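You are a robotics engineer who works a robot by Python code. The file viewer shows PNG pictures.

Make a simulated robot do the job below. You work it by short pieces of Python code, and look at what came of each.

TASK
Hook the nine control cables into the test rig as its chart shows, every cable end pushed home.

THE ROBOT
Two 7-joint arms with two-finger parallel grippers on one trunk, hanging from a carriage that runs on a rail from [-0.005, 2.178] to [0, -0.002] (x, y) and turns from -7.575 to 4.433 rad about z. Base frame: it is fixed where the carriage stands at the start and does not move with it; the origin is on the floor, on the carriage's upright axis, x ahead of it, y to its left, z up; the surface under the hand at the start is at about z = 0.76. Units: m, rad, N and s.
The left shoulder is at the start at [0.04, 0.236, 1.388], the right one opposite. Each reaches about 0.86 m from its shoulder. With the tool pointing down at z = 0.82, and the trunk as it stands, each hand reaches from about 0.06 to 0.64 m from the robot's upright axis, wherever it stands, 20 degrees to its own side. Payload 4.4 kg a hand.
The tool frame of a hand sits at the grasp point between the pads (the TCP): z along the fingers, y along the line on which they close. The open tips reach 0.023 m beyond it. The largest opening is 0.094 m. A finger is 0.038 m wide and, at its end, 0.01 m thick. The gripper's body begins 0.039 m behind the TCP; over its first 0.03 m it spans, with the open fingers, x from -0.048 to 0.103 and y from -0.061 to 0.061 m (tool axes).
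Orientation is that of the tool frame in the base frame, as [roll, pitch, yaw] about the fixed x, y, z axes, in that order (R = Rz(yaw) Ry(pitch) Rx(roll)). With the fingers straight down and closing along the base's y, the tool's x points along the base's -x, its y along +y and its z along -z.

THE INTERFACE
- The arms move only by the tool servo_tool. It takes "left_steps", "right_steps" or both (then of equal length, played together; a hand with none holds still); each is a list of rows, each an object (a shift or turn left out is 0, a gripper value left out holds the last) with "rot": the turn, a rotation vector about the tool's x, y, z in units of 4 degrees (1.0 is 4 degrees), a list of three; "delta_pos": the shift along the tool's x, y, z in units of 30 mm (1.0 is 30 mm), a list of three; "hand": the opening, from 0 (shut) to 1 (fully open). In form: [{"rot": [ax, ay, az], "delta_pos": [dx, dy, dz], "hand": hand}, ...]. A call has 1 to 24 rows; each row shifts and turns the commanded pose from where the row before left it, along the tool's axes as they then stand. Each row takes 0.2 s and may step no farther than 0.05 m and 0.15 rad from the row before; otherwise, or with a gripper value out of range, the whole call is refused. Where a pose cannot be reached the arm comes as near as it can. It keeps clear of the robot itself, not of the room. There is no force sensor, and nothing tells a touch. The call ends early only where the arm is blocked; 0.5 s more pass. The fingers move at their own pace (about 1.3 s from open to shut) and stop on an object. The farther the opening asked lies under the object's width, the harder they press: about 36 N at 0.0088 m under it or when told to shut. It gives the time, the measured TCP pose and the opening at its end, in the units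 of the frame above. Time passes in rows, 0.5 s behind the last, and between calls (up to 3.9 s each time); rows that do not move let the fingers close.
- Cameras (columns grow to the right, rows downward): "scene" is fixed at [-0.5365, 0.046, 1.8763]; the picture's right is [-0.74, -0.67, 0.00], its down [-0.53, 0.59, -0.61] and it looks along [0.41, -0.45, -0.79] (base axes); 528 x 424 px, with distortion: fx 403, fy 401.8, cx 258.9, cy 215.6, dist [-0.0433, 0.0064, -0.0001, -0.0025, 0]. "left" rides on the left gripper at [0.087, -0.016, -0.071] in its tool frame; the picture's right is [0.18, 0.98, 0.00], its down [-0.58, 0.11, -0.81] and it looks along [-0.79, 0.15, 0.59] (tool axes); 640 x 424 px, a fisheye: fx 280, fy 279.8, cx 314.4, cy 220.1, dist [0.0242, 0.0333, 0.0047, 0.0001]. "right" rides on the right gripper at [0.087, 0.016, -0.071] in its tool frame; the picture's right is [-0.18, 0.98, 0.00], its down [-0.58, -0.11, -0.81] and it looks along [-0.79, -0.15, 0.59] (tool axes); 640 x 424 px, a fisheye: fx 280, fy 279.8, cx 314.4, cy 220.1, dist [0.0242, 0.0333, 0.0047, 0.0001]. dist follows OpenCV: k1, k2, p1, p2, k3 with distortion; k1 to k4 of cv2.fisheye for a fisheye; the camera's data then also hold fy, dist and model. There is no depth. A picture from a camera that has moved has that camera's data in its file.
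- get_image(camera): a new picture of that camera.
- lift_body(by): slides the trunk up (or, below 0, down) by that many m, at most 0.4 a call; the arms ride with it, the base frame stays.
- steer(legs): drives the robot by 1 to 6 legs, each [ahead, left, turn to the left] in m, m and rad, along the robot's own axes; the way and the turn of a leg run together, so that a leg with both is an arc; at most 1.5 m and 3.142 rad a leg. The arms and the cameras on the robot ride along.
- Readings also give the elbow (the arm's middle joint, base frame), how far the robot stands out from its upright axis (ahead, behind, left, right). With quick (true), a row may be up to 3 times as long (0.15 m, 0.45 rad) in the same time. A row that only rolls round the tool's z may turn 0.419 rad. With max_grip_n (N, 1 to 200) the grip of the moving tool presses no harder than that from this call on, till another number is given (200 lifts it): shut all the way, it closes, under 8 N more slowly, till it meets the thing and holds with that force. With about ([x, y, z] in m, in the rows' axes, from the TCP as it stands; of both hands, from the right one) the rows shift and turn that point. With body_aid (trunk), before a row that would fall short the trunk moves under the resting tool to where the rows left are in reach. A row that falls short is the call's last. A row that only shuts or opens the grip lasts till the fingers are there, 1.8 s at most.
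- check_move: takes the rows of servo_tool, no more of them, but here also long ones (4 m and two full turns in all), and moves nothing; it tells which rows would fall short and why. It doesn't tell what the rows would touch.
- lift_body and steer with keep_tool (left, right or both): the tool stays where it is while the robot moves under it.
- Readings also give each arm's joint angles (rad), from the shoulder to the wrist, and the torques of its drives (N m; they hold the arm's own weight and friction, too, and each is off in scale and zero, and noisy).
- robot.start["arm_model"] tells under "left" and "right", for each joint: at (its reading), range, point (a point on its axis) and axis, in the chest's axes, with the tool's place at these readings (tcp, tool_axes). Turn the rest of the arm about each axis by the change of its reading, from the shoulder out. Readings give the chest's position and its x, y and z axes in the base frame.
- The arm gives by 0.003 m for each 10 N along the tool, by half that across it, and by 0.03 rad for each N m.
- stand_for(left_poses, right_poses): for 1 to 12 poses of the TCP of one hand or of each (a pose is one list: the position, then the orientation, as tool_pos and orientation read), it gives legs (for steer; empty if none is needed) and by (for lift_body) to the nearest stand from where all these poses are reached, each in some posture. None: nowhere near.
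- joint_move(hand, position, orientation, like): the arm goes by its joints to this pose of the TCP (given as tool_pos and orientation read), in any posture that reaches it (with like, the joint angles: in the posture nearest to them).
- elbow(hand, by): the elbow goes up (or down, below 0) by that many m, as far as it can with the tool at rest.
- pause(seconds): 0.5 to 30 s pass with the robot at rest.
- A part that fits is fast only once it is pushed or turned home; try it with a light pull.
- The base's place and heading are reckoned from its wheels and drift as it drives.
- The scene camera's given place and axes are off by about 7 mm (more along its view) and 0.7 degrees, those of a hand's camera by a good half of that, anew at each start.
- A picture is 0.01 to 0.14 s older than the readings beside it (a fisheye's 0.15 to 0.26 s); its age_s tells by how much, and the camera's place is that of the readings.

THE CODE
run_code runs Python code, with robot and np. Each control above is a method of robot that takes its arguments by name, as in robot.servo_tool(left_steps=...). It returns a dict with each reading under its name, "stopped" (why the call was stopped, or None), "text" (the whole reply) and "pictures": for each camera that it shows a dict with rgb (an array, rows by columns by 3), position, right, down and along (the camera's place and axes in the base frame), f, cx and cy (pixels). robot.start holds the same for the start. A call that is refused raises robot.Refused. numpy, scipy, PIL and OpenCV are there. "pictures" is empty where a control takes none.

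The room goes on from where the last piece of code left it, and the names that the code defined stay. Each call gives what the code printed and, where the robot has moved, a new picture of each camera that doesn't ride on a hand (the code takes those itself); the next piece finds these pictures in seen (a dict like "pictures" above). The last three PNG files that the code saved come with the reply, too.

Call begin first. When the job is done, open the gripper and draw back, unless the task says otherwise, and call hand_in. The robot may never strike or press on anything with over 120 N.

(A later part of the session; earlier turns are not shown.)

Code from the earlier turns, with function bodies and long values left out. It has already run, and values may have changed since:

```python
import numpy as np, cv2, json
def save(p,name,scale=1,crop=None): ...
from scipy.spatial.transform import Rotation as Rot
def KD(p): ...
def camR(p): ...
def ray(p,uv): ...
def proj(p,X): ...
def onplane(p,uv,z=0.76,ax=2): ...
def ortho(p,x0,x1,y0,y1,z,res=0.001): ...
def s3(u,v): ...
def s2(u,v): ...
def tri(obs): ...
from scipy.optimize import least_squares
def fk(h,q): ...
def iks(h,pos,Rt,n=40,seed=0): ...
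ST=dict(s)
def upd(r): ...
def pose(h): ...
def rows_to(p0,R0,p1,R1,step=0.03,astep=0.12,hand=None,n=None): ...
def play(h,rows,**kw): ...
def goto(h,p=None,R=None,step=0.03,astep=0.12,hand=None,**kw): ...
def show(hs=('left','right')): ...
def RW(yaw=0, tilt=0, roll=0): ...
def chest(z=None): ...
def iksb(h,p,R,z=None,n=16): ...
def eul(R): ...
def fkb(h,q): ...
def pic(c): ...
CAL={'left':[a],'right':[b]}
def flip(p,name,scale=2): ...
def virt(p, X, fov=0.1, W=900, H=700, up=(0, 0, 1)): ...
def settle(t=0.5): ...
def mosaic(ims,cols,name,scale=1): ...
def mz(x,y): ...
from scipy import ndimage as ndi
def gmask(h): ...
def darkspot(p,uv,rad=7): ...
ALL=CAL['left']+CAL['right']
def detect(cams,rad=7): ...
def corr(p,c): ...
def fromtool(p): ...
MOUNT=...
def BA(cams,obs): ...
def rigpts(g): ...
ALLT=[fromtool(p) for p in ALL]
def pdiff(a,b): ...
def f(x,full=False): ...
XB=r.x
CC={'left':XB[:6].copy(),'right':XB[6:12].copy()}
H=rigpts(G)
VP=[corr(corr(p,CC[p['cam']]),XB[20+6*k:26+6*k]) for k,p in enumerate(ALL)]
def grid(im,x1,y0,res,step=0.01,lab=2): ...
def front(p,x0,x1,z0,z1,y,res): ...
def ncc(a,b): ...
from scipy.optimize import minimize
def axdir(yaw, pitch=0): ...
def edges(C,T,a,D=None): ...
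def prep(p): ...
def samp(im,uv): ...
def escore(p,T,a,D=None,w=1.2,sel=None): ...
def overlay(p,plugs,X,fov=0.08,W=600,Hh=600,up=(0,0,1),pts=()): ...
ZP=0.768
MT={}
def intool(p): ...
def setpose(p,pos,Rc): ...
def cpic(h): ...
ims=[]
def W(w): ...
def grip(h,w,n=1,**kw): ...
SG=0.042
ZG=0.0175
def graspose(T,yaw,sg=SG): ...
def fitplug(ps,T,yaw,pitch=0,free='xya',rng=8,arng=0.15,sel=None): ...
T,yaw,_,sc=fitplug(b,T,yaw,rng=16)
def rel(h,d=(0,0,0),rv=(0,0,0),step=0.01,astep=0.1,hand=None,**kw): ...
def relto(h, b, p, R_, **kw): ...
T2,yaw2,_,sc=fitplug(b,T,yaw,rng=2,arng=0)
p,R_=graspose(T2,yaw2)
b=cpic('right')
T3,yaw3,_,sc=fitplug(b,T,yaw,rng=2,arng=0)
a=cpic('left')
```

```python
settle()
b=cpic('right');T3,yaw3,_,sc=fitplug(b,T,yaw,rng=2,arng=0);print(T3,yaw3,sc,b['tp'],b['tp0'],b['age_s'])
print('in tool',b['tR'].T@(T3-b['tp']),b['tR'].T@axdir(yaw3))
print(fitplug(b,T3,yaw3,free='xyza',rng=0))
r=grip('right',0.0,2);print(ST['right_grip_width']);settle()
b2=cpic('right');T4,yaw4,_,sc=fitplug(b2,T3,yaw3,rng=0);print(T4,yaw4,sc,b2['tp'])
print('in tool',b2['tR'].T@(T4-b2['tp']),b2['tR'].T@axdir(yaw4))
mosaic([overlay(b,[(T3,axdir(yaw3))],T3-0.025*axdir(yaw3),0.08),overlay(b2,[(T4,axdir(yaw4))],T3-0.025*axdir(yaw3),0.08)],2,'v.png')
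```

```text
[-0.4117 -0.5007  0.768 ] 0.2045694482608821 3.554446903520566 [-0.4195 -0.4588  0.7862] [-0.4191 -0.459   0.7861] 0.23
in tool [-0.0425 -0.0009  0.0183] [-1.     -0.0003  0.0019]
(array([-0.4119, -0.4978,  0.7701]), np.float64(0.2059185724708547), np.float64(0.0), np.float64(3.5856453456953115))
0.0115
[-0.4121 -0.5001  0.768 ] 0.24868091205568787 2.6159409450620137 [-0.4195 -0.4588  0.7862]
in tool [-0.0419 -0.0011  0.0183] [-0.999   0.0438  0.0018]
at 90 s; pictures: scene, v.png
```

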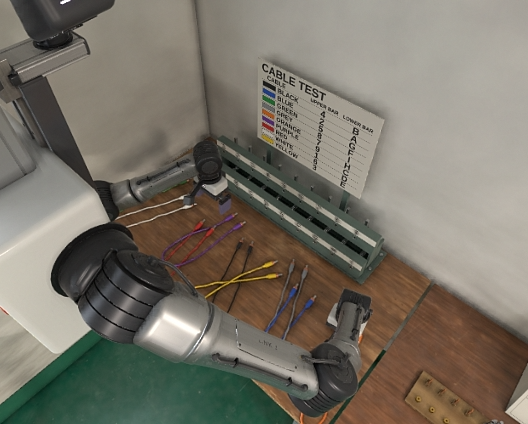

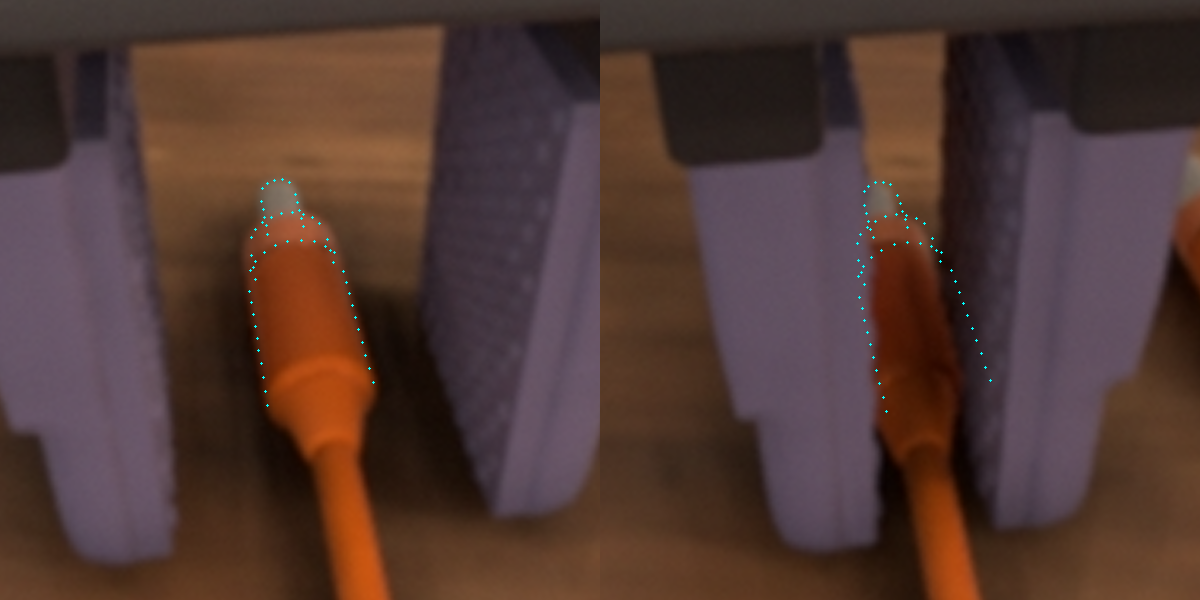

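```python
def cpic(h,wait=True):
    if wait: settle()
    p=pic(h);a=corr(p,CC[h]);b=corr(fromtool(p),CC[h]);p['tp0'],p['tR0']=p['tp'],p['tR']
    setpose(p,(a['position']+b['position'])/2,Rot.from_matrix([camR(a),camR(b)]).mean().as_matrix());return p
TIP={'right':np.array([-0.0422,-0.001,0.0183])}
def inspose(h,n,d,R_=None):
    R_=RW(0) if R_ is None else R_
    return H[n]+[0,d,0]-R_@TIP[h],R_
rel('right',(0,0,0.05),step=0.015)
p,R_=inspose('right','I',0.02);goto('right',p,R_,step=0.015)
goto('left',(-0.10,-0.56,0.88),RW(-0.9,0.3));show()
b=cpic('right');a=cpic('left');flip(b,'r.png',2);flip(a,'l.png',2)
```

```text
left [-0.1004 -0.5604  0.88  ] [-3.136  0.302  0.668] w 0.0942 q [ 0.674 -0.187 -0.799  0.845  0.419 -1.169 -0.199] elb [ 0.1415 -0.2838  1.0994]
right [-0.3194 -0.5752  0.8237] [3.138 0.003 1.576] w 0.0115 q [ 0.787  0.485 -1.133  0.846  1.031 -1.141  0.312] elb [-0.3859 -0.2895  1.1357]
t 95.7 base [-0.0016, 0.0028, -1.575] chest [0.001, 0.0014, 1.3668] out [0.627, 0.094, 0.301, 0.46]
at 97 s; pictures: scene, r.png, l.png
```

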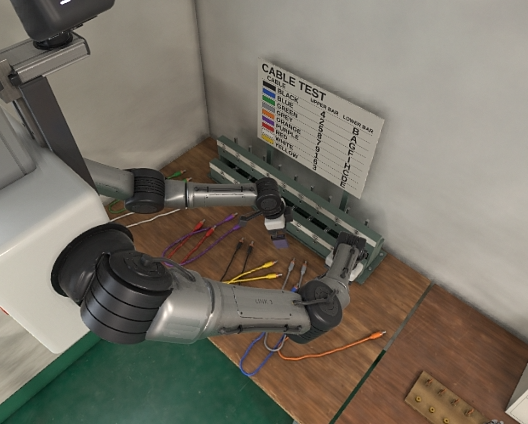

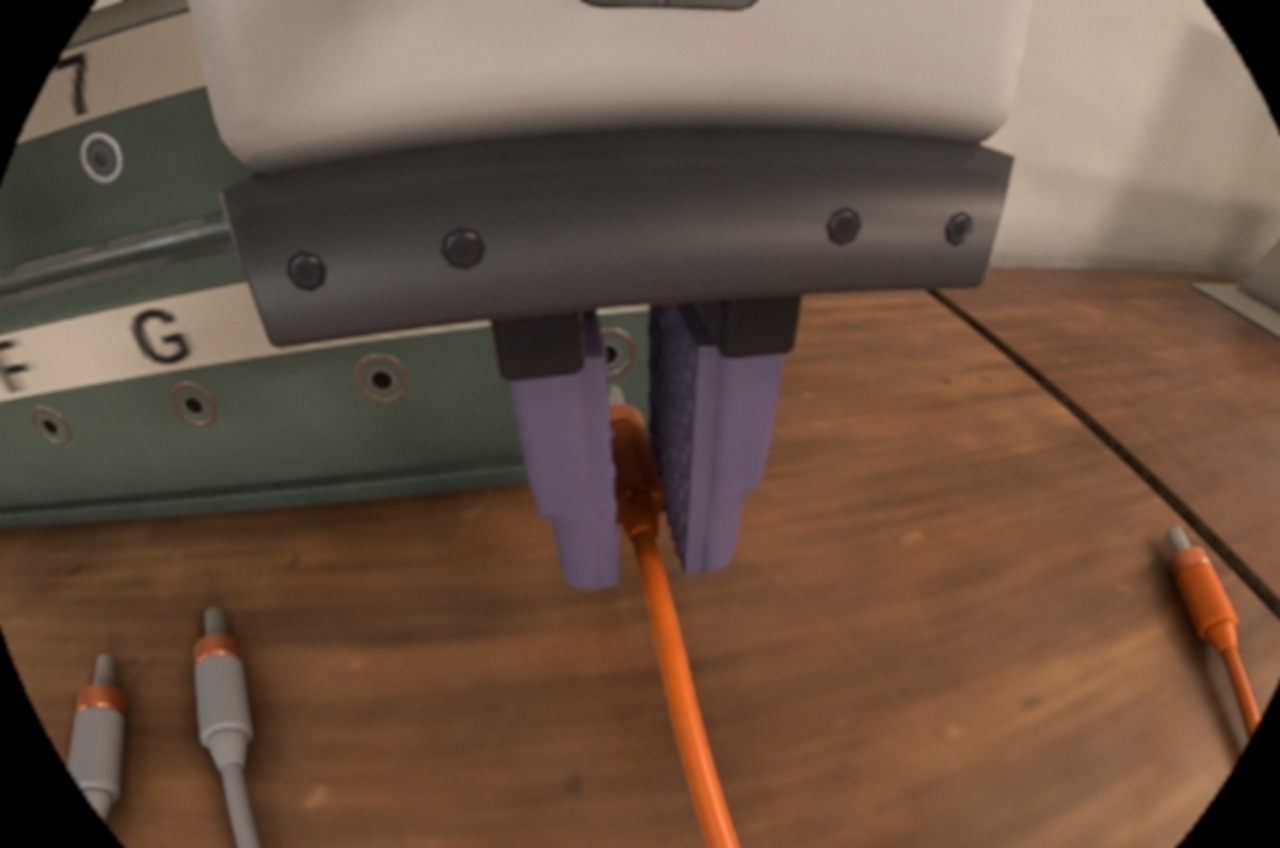

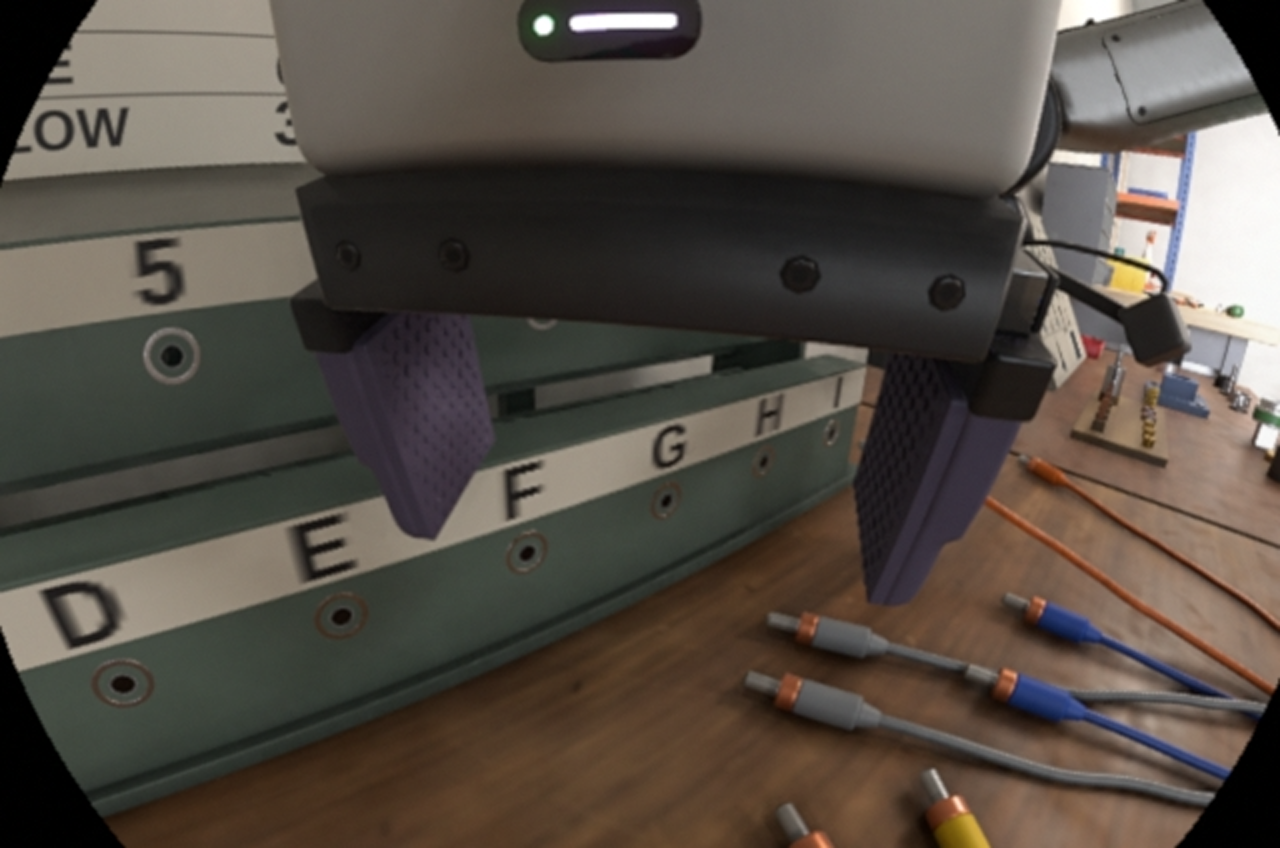

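```python
def localize(p,skip=(),verbose=True,rad=4):
    ob=[]
    for n,X in H.items():
        if n in skip or np.linalg.norm(X-p['position'])>0.36: continue
        r=darkspot(p,proj(p,X)[0],rad)
        if r and r[1]>6 and r[2]>0.7: ob.append((n,r[0]))
    if not ob: print('no holes');return p
    X=np.array([H[n] for n,_ in ob]);U=np.array([u for _,u in ob])
    def f(c): return np.r_[((proj(corr(p,c),X)-U)/0.2).ravel(),c[:3]/0.0007,c[3:]/0.002]
    r=least_squares(f,np.zeros(6),loss='soft_l1',x_scale=0.001)
    q=corr(p,r.x);q.pop('lab',None);setpose(q,q['position'],camR(q))
    if verbose: print(p['cam'],'holes',[n for n,_ in ob],'res',np.round(np.abs(r.fun[:-6]).max()*0.2,2),'shift mm',np.round((q['tp']-p['tp'])*1000,1))
    return q
def scene(name='s.png',box=(-0.62,0.5,-0.7,-0.1)):
    p=pic('scene');save(grid(ortho(p,*box,0.755),box[1],box[2],0.001,0.05),name);return p
goto('left',(-0.13,-0.57,0.86),RW(-1.25,0.3))
p,R_=inspose('right','I',0.006);goto('right',p,R_,step=0.005)
b=localize(cpic('right'),skip='I');a=localize(cpic('left',False))
Tp=b['tp']+b['tR']@TIP['right'];print('tip-hole',(Tp-H['I'])*1000)
ax=-b['tR'][:,0]
mosaic([overlay(b,[],H['I'],0.05,pts=[Tp,H['I']]),overlay(a,[],H['I'],0.08,pts=[Tp,H['I']]),overlay(a,[],H['I'],0.4)],3,'v.png');scene();
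```

```text
right holes ['H', '7'] res 0.08 shift mm [-1.7  0.4 -0.4]
left holes ['F', 'G', 'H', 'I', '6'] res 1.97 shift mm [0.4 0.2 1.3]
tip-hole [-1.9944  7.1273  0.2326]
at 100 s; pictures: scene, v.png, s.png
```

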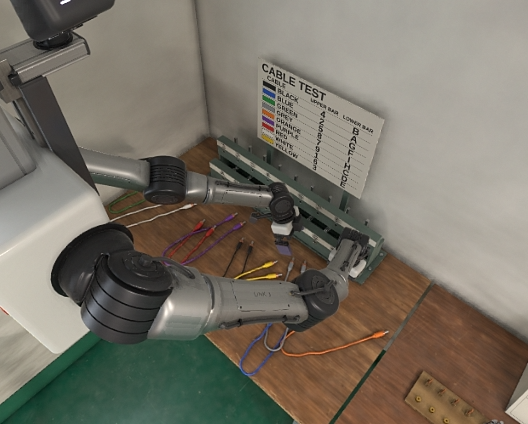

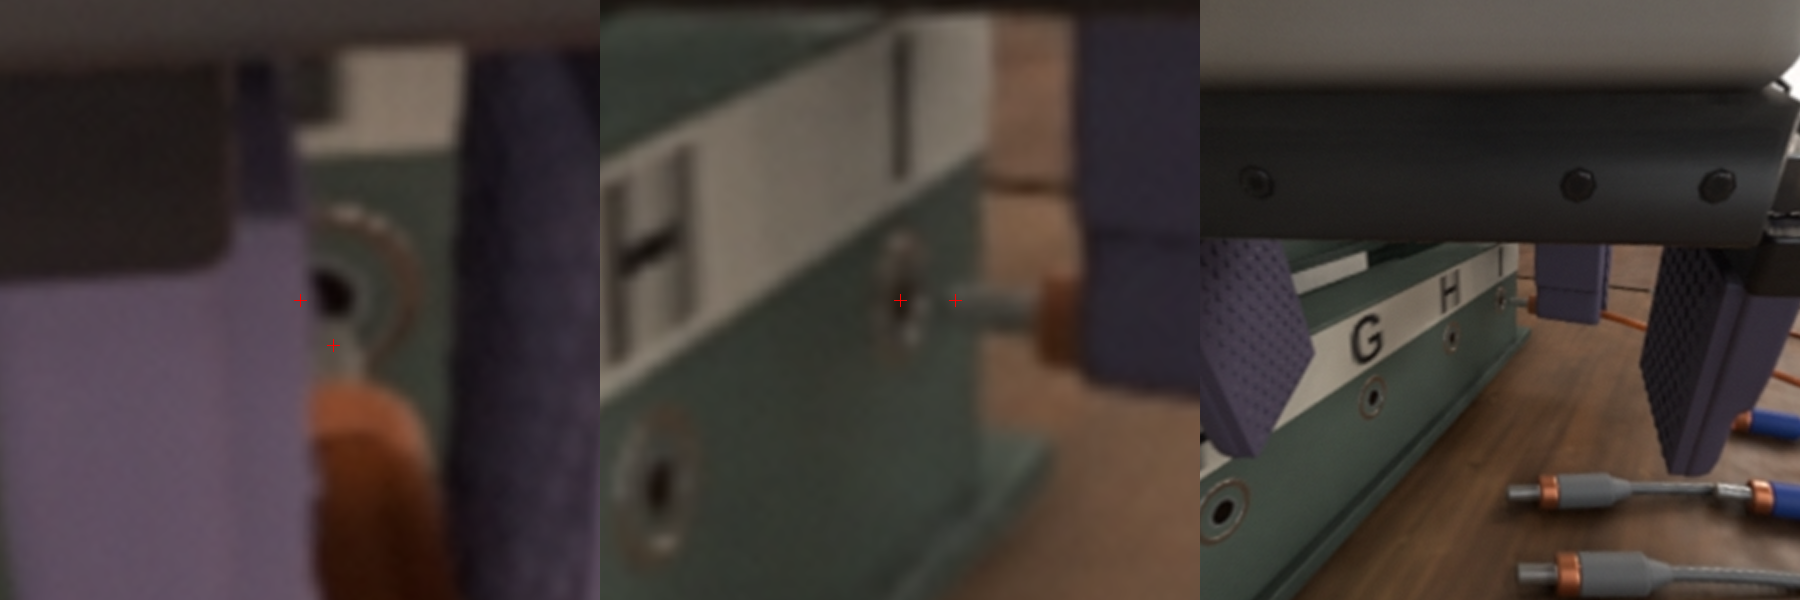

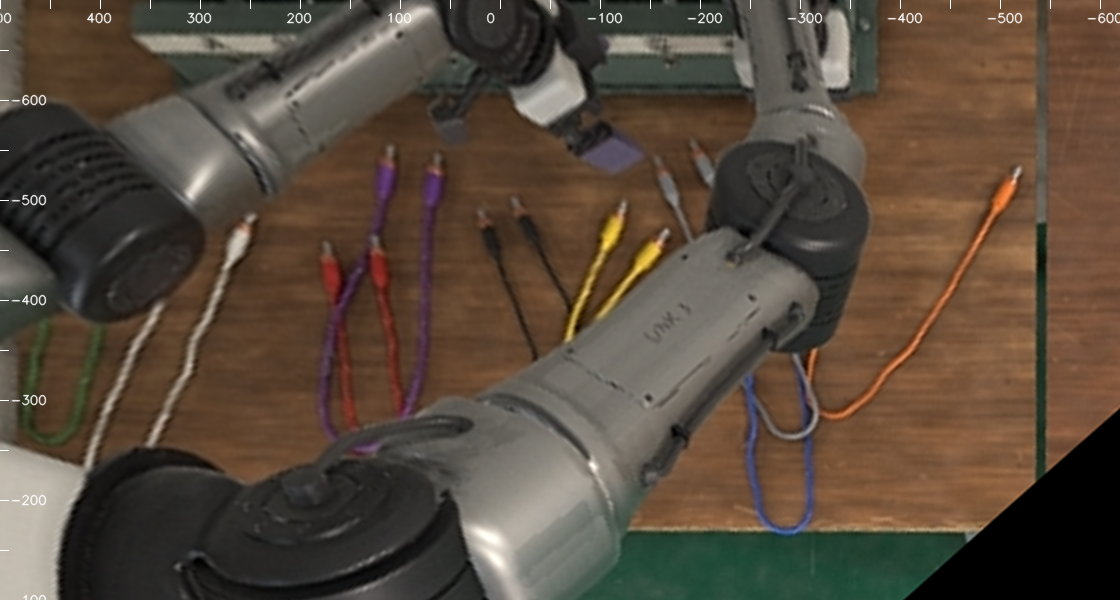

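```python
def overlay(p,plugs,X,fov=0.08,W=600,Hh=600,up=(0,0,1),pts=(),circ=(),gam=0.8):
    v=virt(p,X,fov,W,Hh,up);im=(255*(v['rgb']/255.)**gam).astype(np.uint8)
    for T,a in plugs:
        for u in proj(v,edges(p['position'],T,a)[0]): cv2.circle(im,(int(round(u[0])),int(round(u[1]))),1,(0,255,255),-1)
    for q in pts: u=proj(v,q)[0];cv2.drawMarker(im,(int(round(u[0])),int(round(u[1]))),(255,0,0),0,12,2)
    for c in circ:
        for r in (0.00325,0.008):
            for u in proj(v,[c+r*np.array([np.cos(t),0,np.sin(t)]) for t in np.linspace(0,6.283,17)]): cv2.circle(im,(int(round(u[0])),int(round(u[1]))),1,(255,255,0),-1)
    return im
b0=cpic('right',False)
for n in 'EFGH567':
    r=darkspot(b0,proj(b0,H[n])[0],6)
    if r: print(n,r[0],r[0]-proj(b0,H[n])[0],r[0]-proj(b,H[n])[0],r[1:])
mosaic([overlay(q,[(q['tp']+q['tR']@TIP['right'],-q['tR'][:,0])],H[n],0.04,400,400,circ=[H[n]]) for q in (b0,b) for n in 'GHI7'],4,'v.png')
```

```text
G [554.0632 206.8613] [ 0.579  -0.2482] [-1.6529 -1.5094] (np.float64(29.496458166706958), np.float64(0.5))
H [457.2136 220.1224] [2.89   0.9694] [ 0.0574 -0.0658] (np.float64(24.980218690676956), np.float64(0.8333333333333334))
7 [605.6603 341.3251] [1.5053 0.9984] [0.005  0.0142] (np.float64(23.233597758069003), np.float64(0.9166666666666666))
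at 100 s; pictures: v.png
```

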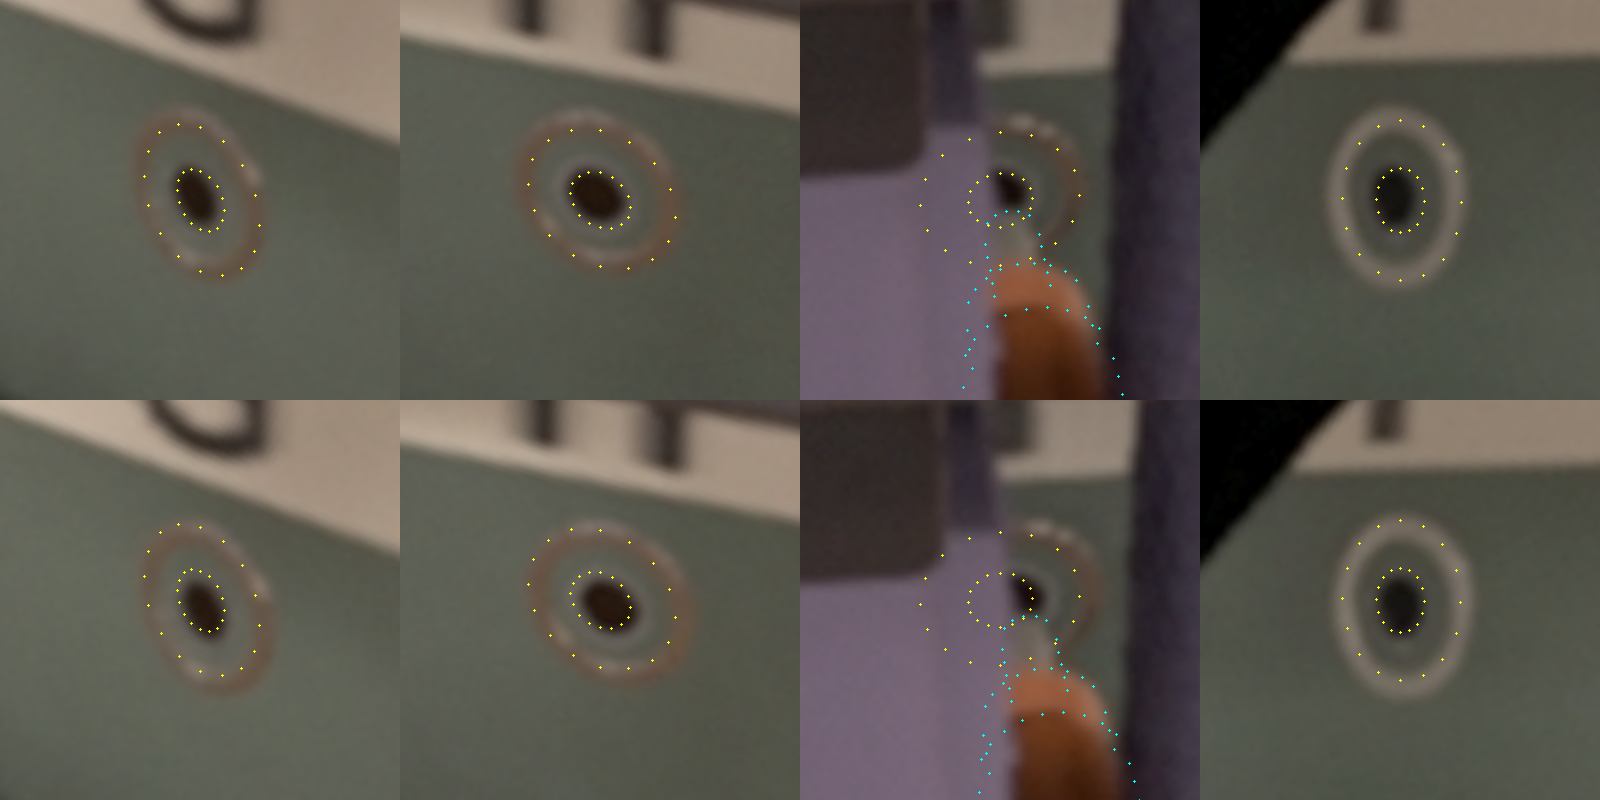

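```python
RES=0.00025
_y,_x=np.mgrid[-26:27,-26:27]*RES;_r=np.hypot(_x,_y)
TM=(ndi.gaussian_filter((_r>0.0031)*1.0,2.5)).astype(np.float32);MK=(_r<0.0058).astype(np.float32)
def holedet(p,X,rng=0.004):
    n=int(rng/RES)+26;ii=np.arange(-n,n+1)*RES
    XX,ZZ=np.meshgrid(X[0]-ii,X[2]-ii)
    uv=proj(p,np.c_[XX.ravel(),np.full(XX.size,X[1]),ZZ.ravel()]).reshape(*XX.shape,2).astype(np.float32)
    c=uv[n,n]
    if not(8<c[0]<632 and 8<c[1]<416) or np.hypot(c[0]-314,c[1]-220)>318: return None
    im=cv2.remap(p['rgb'].astype(np.float32),uv[...,0],uv[...,1],cv2.INTER_CUBIC);g=im.mean(2)
    m=cv2.matchTemplate(g,TM,cv2.TM_CCOEFF_NORMED,mask=MK);m[~np.isfinite(m)]=0
    j,i=np.unravel_index(m.argmax(),m.shape)
    if min(i,j)==0 or max(i,j)==m.shape[0]-1: return None
    di=(m[j,i-1]-m[j,i+1])/(2*(m[j,i-1]-2*m[j,i]+m[j,i+1]));dj=(m[j-1,i]-m[j+1,i])/(2*(m[j-1,i]-2*m[j,i]+m[j+1,i]))
    Y=np.array([X[0]-(i+di+26-n)*RES,X[1],X[2]-(j+dj+26-n)*RES])
    return proj(p,Y)[0],m[j,i],Y
obs=[]
for k,p in enumerate(VP):
    for n,X in H.items():
        if np.linalg.norm(X-p['position'])>0.33: continue
        r=holedet(p,X)
        if r and r[1]>0.88: obs.append((k,n,r[0]))
print(len(obs))
byv=[[(n,uv) for k2,n,uv in obs if k2==k] for k in range(len(ALL))]
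def f(x,full=False):
    P=rigpts(x[12:20]);res=[];dd=[];pr=[]
    for k,p in enumerate(ALL):
        c=x[0:6] if p['cam']=='left' else x[6:12]
        a_=corr(p,c);b_=corr(ALLT[k],c);v=corr(a_,x[20+6*k:26+6*k])
        if byv[k]: pr.append(((proj(v,[P[n] for n,_ in byv[k]])-np.array([uv for _,uv in byv[k]]))/0.12).ravel())
        d1,d2=pdiff(v,a_),pdiff(v,b_);w=np.r_[[1/.0006]*3,[1/.0013]*3]
        dd.append(np.r_[d1,d2]);res+= [d1*w,d2*w]
    if full: return np.array(dd),np.concatenate(pr)
    return np.concatenate(res+pr)
r=least_squares(f,XB,loss='soft_l1',x_scale=0.01,max_nfev=25)
XB2=r.x;dd,pr=f(XB2,True);print(XB2[:6],XB2[6:12],XB2[12:20]);print(dd.std(0)*1000);print('px',np.median(np.abs(pr))*0.12,np.sort(np.abs(pr))[-5:]*0.12)
print(np.sqrt(np.diag(np.linalg.inv(r.jac.T@r.jac)))[:20]*1000)
```

```text
128
[ 0.0021  0.0019 -0.0005 -0.0012 -0.0006  0.0057] [-0.0017 -0.0001  0.0051  0.0005 -0.0017  0.0007] [-0.0403 -0.6372  0.8056  0.0021  0.0701  0.034  -0.045   0.0801]
[0.6097 0.5618 0.5014 0.8047 0.8417 0.7899 0.6111 0.5192 0.4134 0.8325 1.0504 0.7754]
px 0.03824110828661276 [0.1397 0.162  0.1632 0.1699 0.3412]
[0.5461 0.7333 0.6085 1.3754 1.1194 0.6869 0.5293 0.7    0.6146 1.2295 1.112  0.6879 0.4912 0.5386 0.6661 1.1632 0.0945 0.0575 0.1236 0.1227]
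at 100 s; pictures: none, as the robot has not moved
```

```python
CC={'left':XB2[:6].copy(),'right':XB2[6:12].copy()};G=XB2[12:20].copy();G[4]=0.07;H=rigpts(G)
for h in CAL:
    t,Rm=MOUNT[h];MT[h]=(t+Rm@CC[h][:3],Rm@Rot.from_rotvec(CC[h][3:]).as_matrix())
FULL=set()
def localize(p,skip=(),verbose=True,rng=0.004):
    ob=[]
    for n,X in H.items():
        if n in skip or n in FULL or np.linalg.norm(X-p['position'])>0.33: continue
        r=holedet(p,X,rng)
        if r and r[1]>0.88: ob.append((n,r[0]))
    if not ob: print('no holes');return p
    X=np.array([H[n] for n,_ in ob]);U=np.array([u for _,u in ob])
    def f(c): return np.r_[((proj(corr(p,c),X)-U)/0.12).ravel(),c[:3]/0.0006,c[3:]/0.0015]
    r=least_squares(f,np.zeros(6),loss='soft_l1',x_scale=0.001)
    q=corr(p,r.x);setpose(q,q['position'],camR(q))
    if verbose: print(p['cam'],'holes',''.join(n for n,_ in ob),'res',np.round(np.abs(r.fun[:-6]).max()*0.12,2),'shift mm',np.round((q['tp']-p['tp'])*1000,1))
    return q
b=localize(cpic('right',False),skip='I');a=localize(cpic('left',False))
Tp=b['tp']+b['tR']@TIP['right'];ax=-b['tR'][:,0];print('tip-hole',(Tp-H['I'])*1000,ax)
selfront=lambda P,lab:(lab!=2)
T5,y5,p5,sc=fitplug([a,b],Tp,np.arctan2(ax[0],-ax[1]),np.arcsin(ax[2]),free='xyz',rng=0,sel=selfront);print((T5-H['I'])*1000,b['tR'].T@(T5-b['tp']))
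mosaic([overlay(b,[(T5,ax)],H['I'],0.04,circ=[H['I']]),overlay(a,[(T5,ax)],Tp,0.06,circ=[H['I']])],2,'v.png')
```

```text
right holes FGH7 res 0.07 shift mm [-0.2 -0.3 -0.1]
left holes EFGH6 res 0.2 shift mm [ 0.3 -0.1 -0.1]
tip-hole [-0.6935  6.773   0.6522] [-0.0027 -1.     -0.0032]
[-0.8446  6.2913 -0.2666] [-0.0427 -0.0011  0.0192]
at 100 s; pictures: v.png
```

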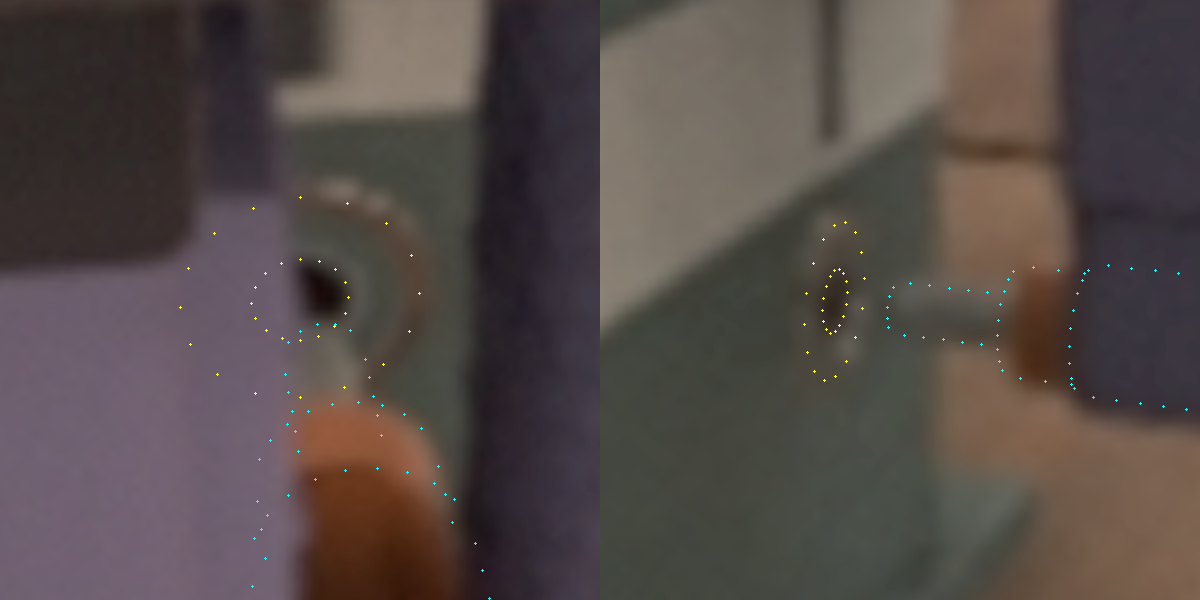

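```python
def tq(h): return np.array(ST[h+'_joint torques'])
def jac(h):
    q=np.array(ST[h+'_joint angles']);p,R_,_=fkb(h,q);J=[]
    for i in range(7):
        q2=q.copy();q2[i]+=1e-5;p2,R2,_=fkb(h,q2);J.append(np.r_[(p2-p)/1e-5,Rot.from_matrix(R2@R_.T).as_rotvec()/1e-5])
    return np.array(J).T
def force(h,t0): return np.linalg.lstsq(jac(h)[:3].T,tq(h)-t0,rcond=None)[0]
ims=[]
rel('right',(0.0006,-0.004,0),step=0.002);settle();t0=tq('right');cmd=0
for d in (0,0.004,0.004,0.004):
    if d: rel('right',(0,-d,0),step=0.001)
    cmd+=d
    b=localize(cpic('right'),skip='I',verbose=False);a=localize(cpic('left',False),skip='I',verbose=False)
    Tp=b['tp']+b['tR']@np.array([-0.0427,-0.0011,0.019]);print(cmd,'tip-hole',(Tp-H['I'])*1000,'F',force('right',t0).round(1))
    ims.append(overlay(a,[],H['I']+[0,0.008,0],0.06,400,400))
    ims.append(overlay(b,[],H['I'],0.05,400,400))
mosaic(ims[::2]+ims[1::2],4,'v.png')
```

```text
0 tip-hole [0.3836 3.267  0.3188] F [ 0.1  0.4 -0. ]
0.004 tip-hole [-0.5283 -1.4413  0.2706] F [-0.2  0.6 -0. ]
0.008 tip-hole [-1.2408 -4.0111 -0.1734] F [ 0.8 -2.6  2. ]
0.012 tip-hole [-1.3919 -7.9812 -0.1291] F [ 1.5 -4.1 -1.2]
at 107 s; pictures: scene, v.png
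```

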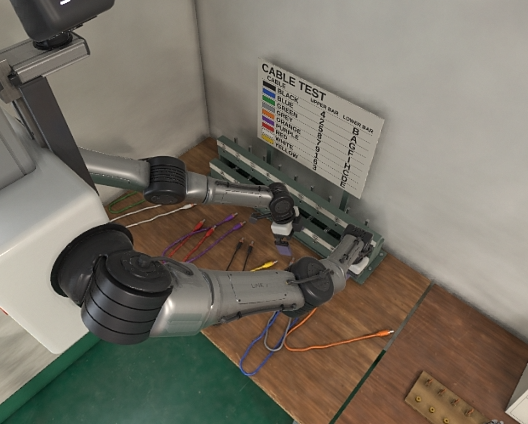

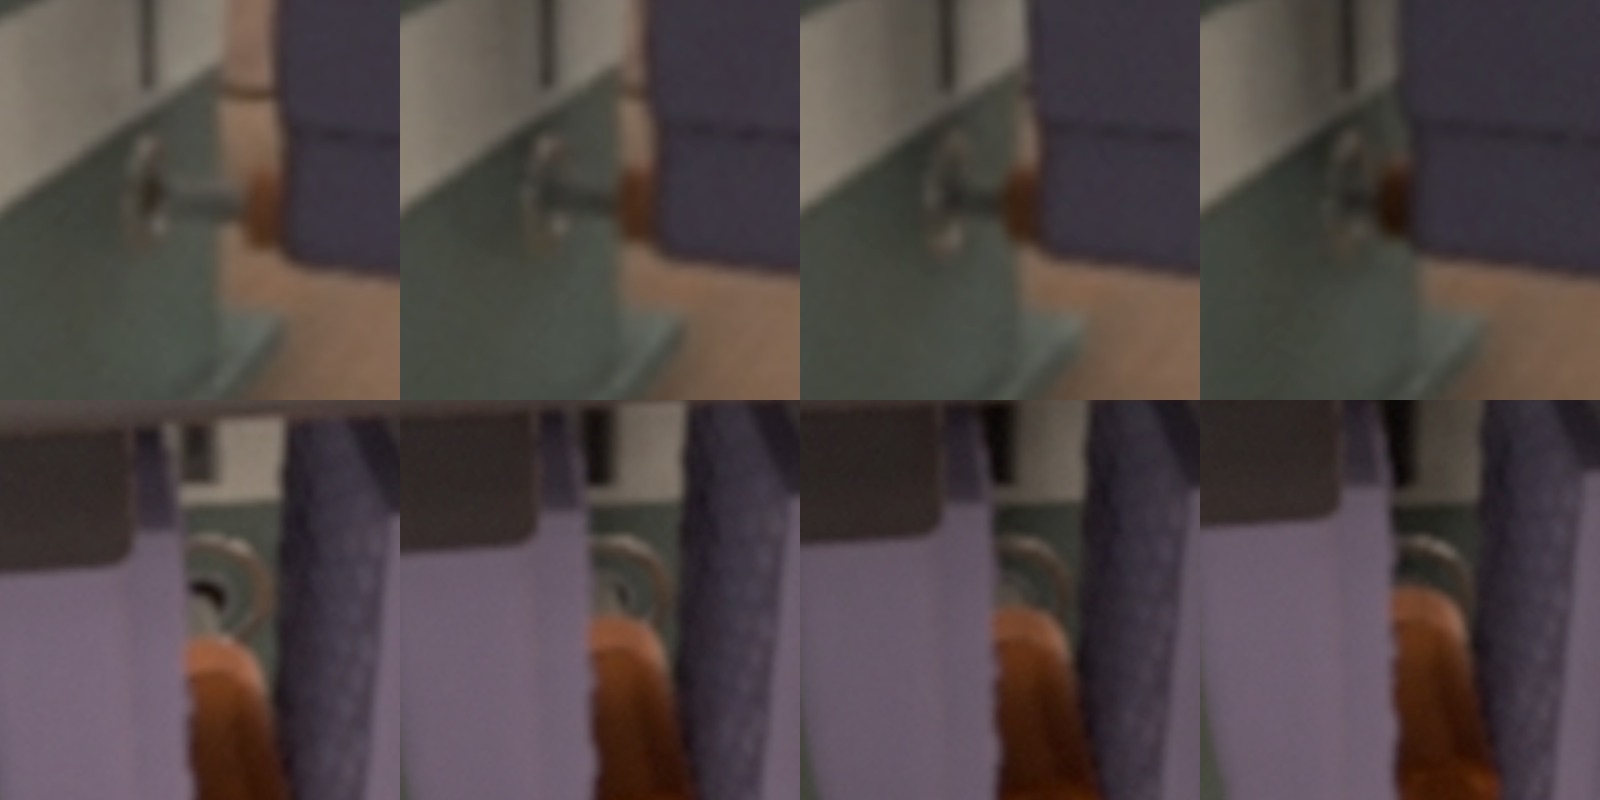

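```python
ims=[]
rel('right',(-0.001,0,0))
for d in (0.002,)*6:
    rel('right',(0,-d,0),step=0.001);cmd+=d
    b=localize(cpic('right'),skip='I',verbose=False);a=localize(cpic('left',False),skip='I',verbose=False)
    Tp=b['tp']+b['tR']@np.array([-0.0427,-0.0011,0.019]);F=force('right',t0);print(round(cmd,4),'tip-hole',(Tp-H['I'])*1000,'F',F.round(1))
    ims.append(overlay(a,[],H['I']+[0,0.008,0],0.06,300,300))
    ims.append(overlay(intool(b),[],(-0.02,0,0.019),0.05,300,300,up=(0,0,-1)))
    if np.linalg.norm(F)>35: break
mosaic(ims[::2]+ims[1::2],len(ims)//2,'v.png')
```

```text
0.014 tip-hole [-1.5128 -8.6313 -0.137 ] F [-1.  -7.5 -3.8]
0.016 tip-hole [ -1.4752 -10.2161  -0.4276] F [ -1.5 -11.   -5.4]
0.018 tip-hole [ -1.6204 -11.8696  -0.3742] F [ -1.  -10.   -2.5]
0.02 tip-hole [ -1.4804 -14.0076  -0.5828] F [-0.5 -9.7 -2.2]
0.022 tip-hole [ -1.527  -14.4389  -0.5297] F [ -0.9 -11.9  -3.8]
0.024 tip-hole [ -1.6066 -14.5361  -1.3001] F [ -0.8 -19.   -8.2]
at 115 s; pictures: scene, v.png
```

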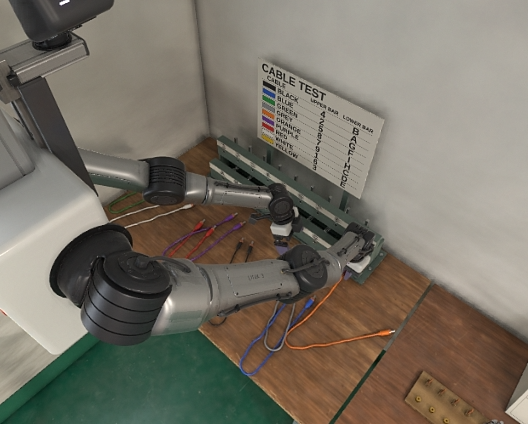

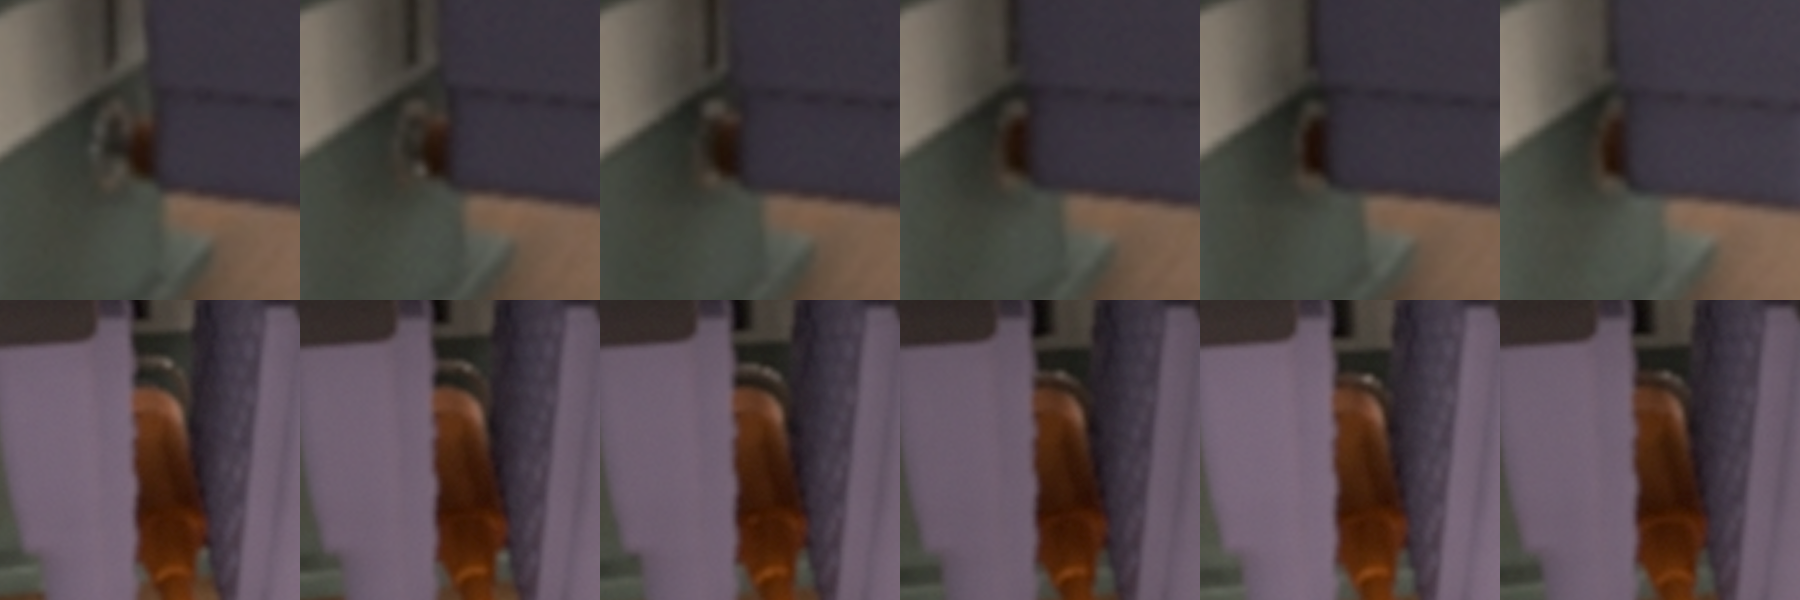

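```python
for d in (0.002,-0.004,-0.004,-0.002,-0.001):
    rel('right',(0,-d,0),step=0.001);cmd+=d
    b=localize(cpic('right'),skip='I',verbose=False)
    Tp=b['tp']+b['tR']@np.array([-0.0427,-0.0011,0.019]);F=force('right',t0);print(round(cmd,4),'tip-hole',(Tp-H['I'])*1000,'F',F.round(1))
    if F[1]>3: break
```

```text
0.026 tip-hole [ -1.5596 -14.7924  -2.0026] F [ -1.3 -22.8 -10.3]
0.022 tip-hole [ -1.5189 -14.8888  -2.1163] F [  0.5 -10.6  -2.7]
0.018 tip-hole [ -1.5081 -14.6382  -1.2481] F [1.7 2.  5.2]
0.016 tip-hole [ -1.4032 -14.7079  -1.2087] F [2.7 5.4 6.9]
at 120 s; pictures: scene
```

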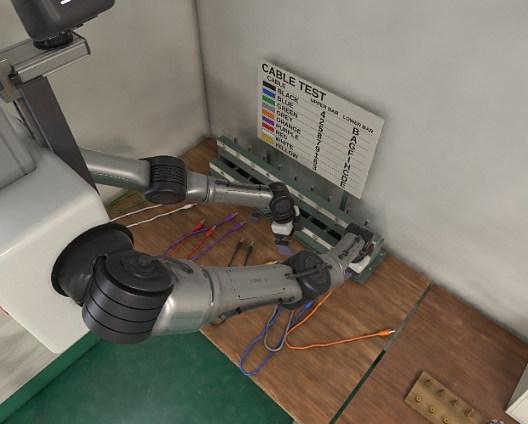

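```python
rel('right',(0,-0.007,0),step=0.002);print(force('right',t0));rel('right',(0,0.003,0),step=0.002);print(force('right',t0))
grip('right',0.03,2);settle();rel('right',(0,0.0,0.04),step=0.01);FULL.add('I')
b=localize(cpic('right'));a=localize(cpic('left',False))
Th=H['I']-[0,0.0145,0]
mosaic([overlay(b,[(Th,axdir(0))],H['I']+[0,.02,0],0.08),overlay(a,[(Th,axdir(0))],H['I']+[0,.02,0],0.08),overlay(a,[],H['I']+[0,.02,0],0.08)],3,'v.png')
goto('right',(-0.42,-0.40,0.98),RW());goto('left',(-0.05,-0.50,0.95),RW(-0.5,0.1));goto('left',(0.12,-0.47,1.0),RW());show();scene();
```

```text
[ -0.8629 -13.0721  -5.5438]
[ 0.1659 -8.8599 -1.6567]
right holes FGH7 res 0.05 shift mm [-1.4  0.2 -0.4]
left holes EFGH6 res 0.14 shift mm [-0.3 -0.3 -0.4]
left [ 0.119  -0.4708  0.9995] [-3.14  -0.001  1.568] w 0.0942 q [ 0.457  0.237 -0.588  1.775  0.483 -2.005  0.689] elb [ 0.3018 -0.2267  1.0509]
right [-0.4227 -0.3976  0.981 ] [ 3.139 -0.001  1.57 ] w 0.0295 q [ 0.607  1.232 -1.072  1.88   1.159 -1.262  0.628] elb [-0.5799 -0.1352  1.255 ]
t 131.2 base [-0.0016, 0.0028, -1.575] chest [-0.0001, 0.0, 1.3684] out [0.527, 0.094, 0.378, 0.655]
at 131 s; pictures: scene, v.png, s.png
```

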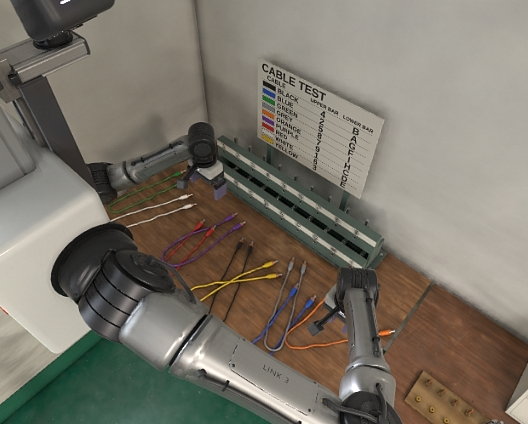

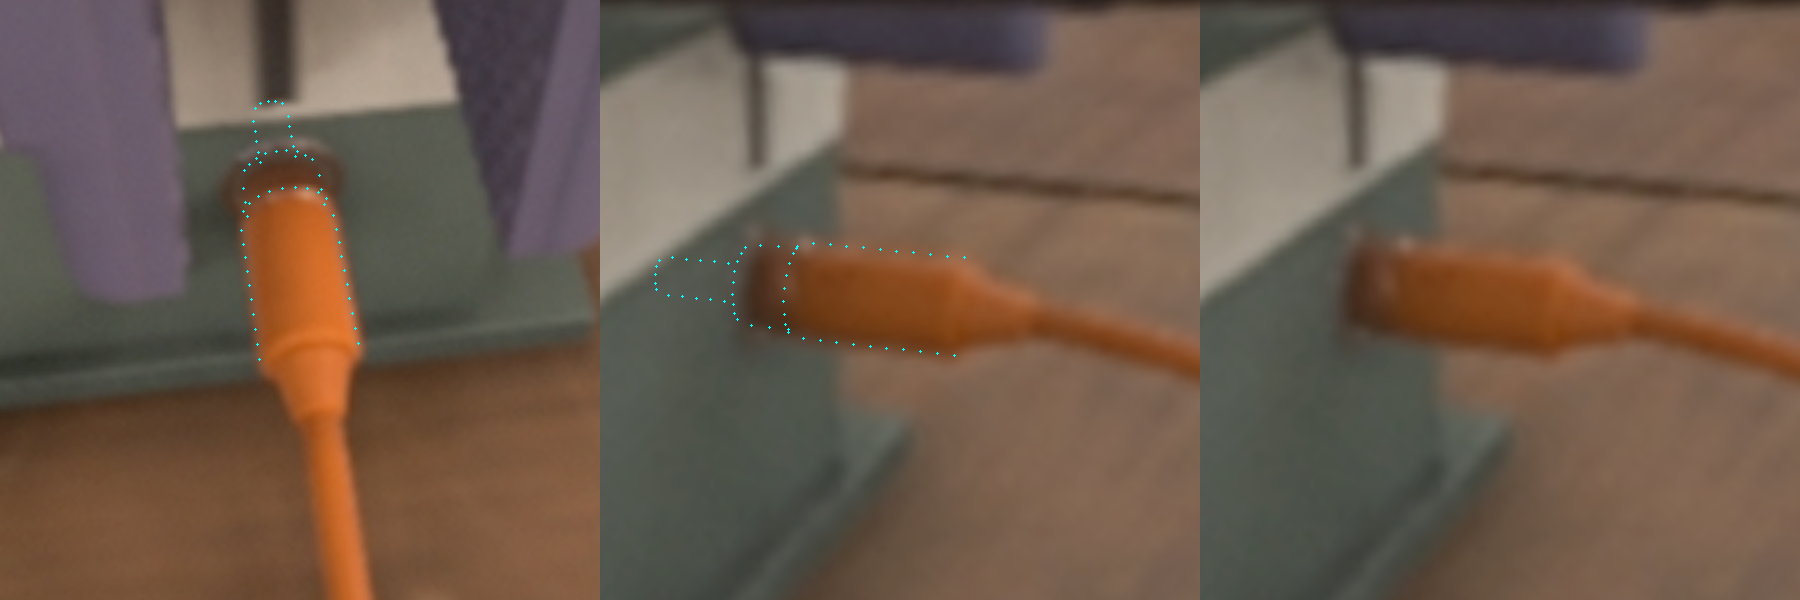

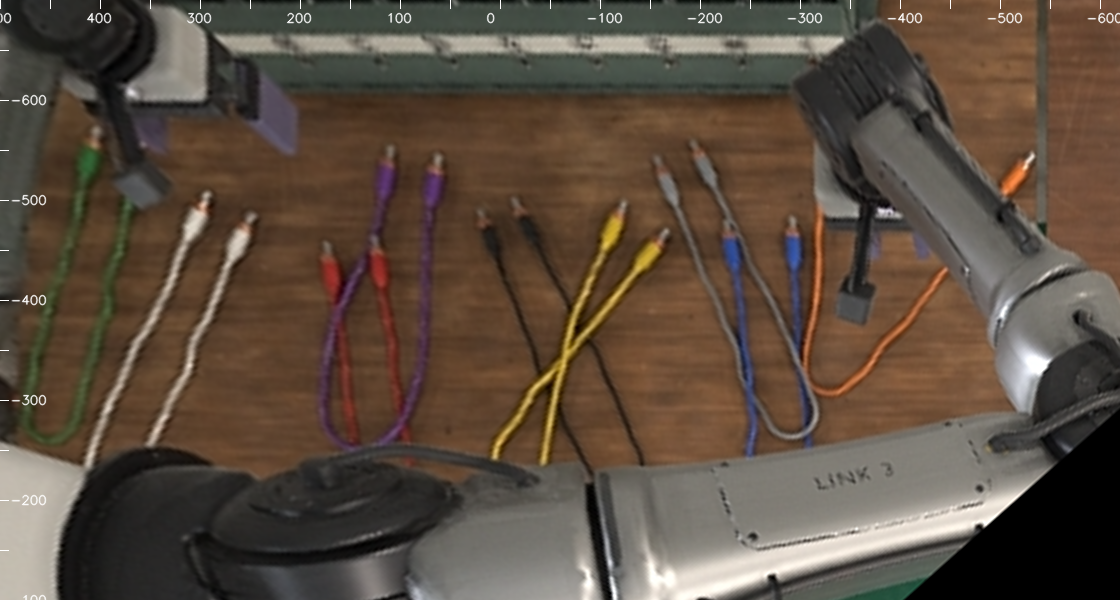

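```python
def top(p,box,z=0.765,res=0.0005,gam=0.8):
    im=ortho(p,*box,z,res);im=(255*(im/255.)**gam).astype(np.uint8)
    return grid(im,box[1],box[2],res,0.01,5 if res>0.00035 else 2)
goto('right',(-0.25,-0.40,1.0),RW(0,-0.45));b=cpic('right');show(['right'])
save(top(b,(-0.58,0.06,-0.65,-0.13)),'v.png')
```

```text
right [-0.2501 -0.4027  1.0016] [ 3.14  -0.455  1.57 ] w 0.0295 q [ 0.794  0.794 -1.143  1.78   1.388 -1.805  0.913] elb [-0.485  -0.247   1.1827]
t 133.3 base [-0.0016, 0.0028, -1.575] chest [0.0001, 0.0, 1.3687] out [0.543, 0.094, 0.378, 0.562]
at 133 s; pictures: scene, v.png
```

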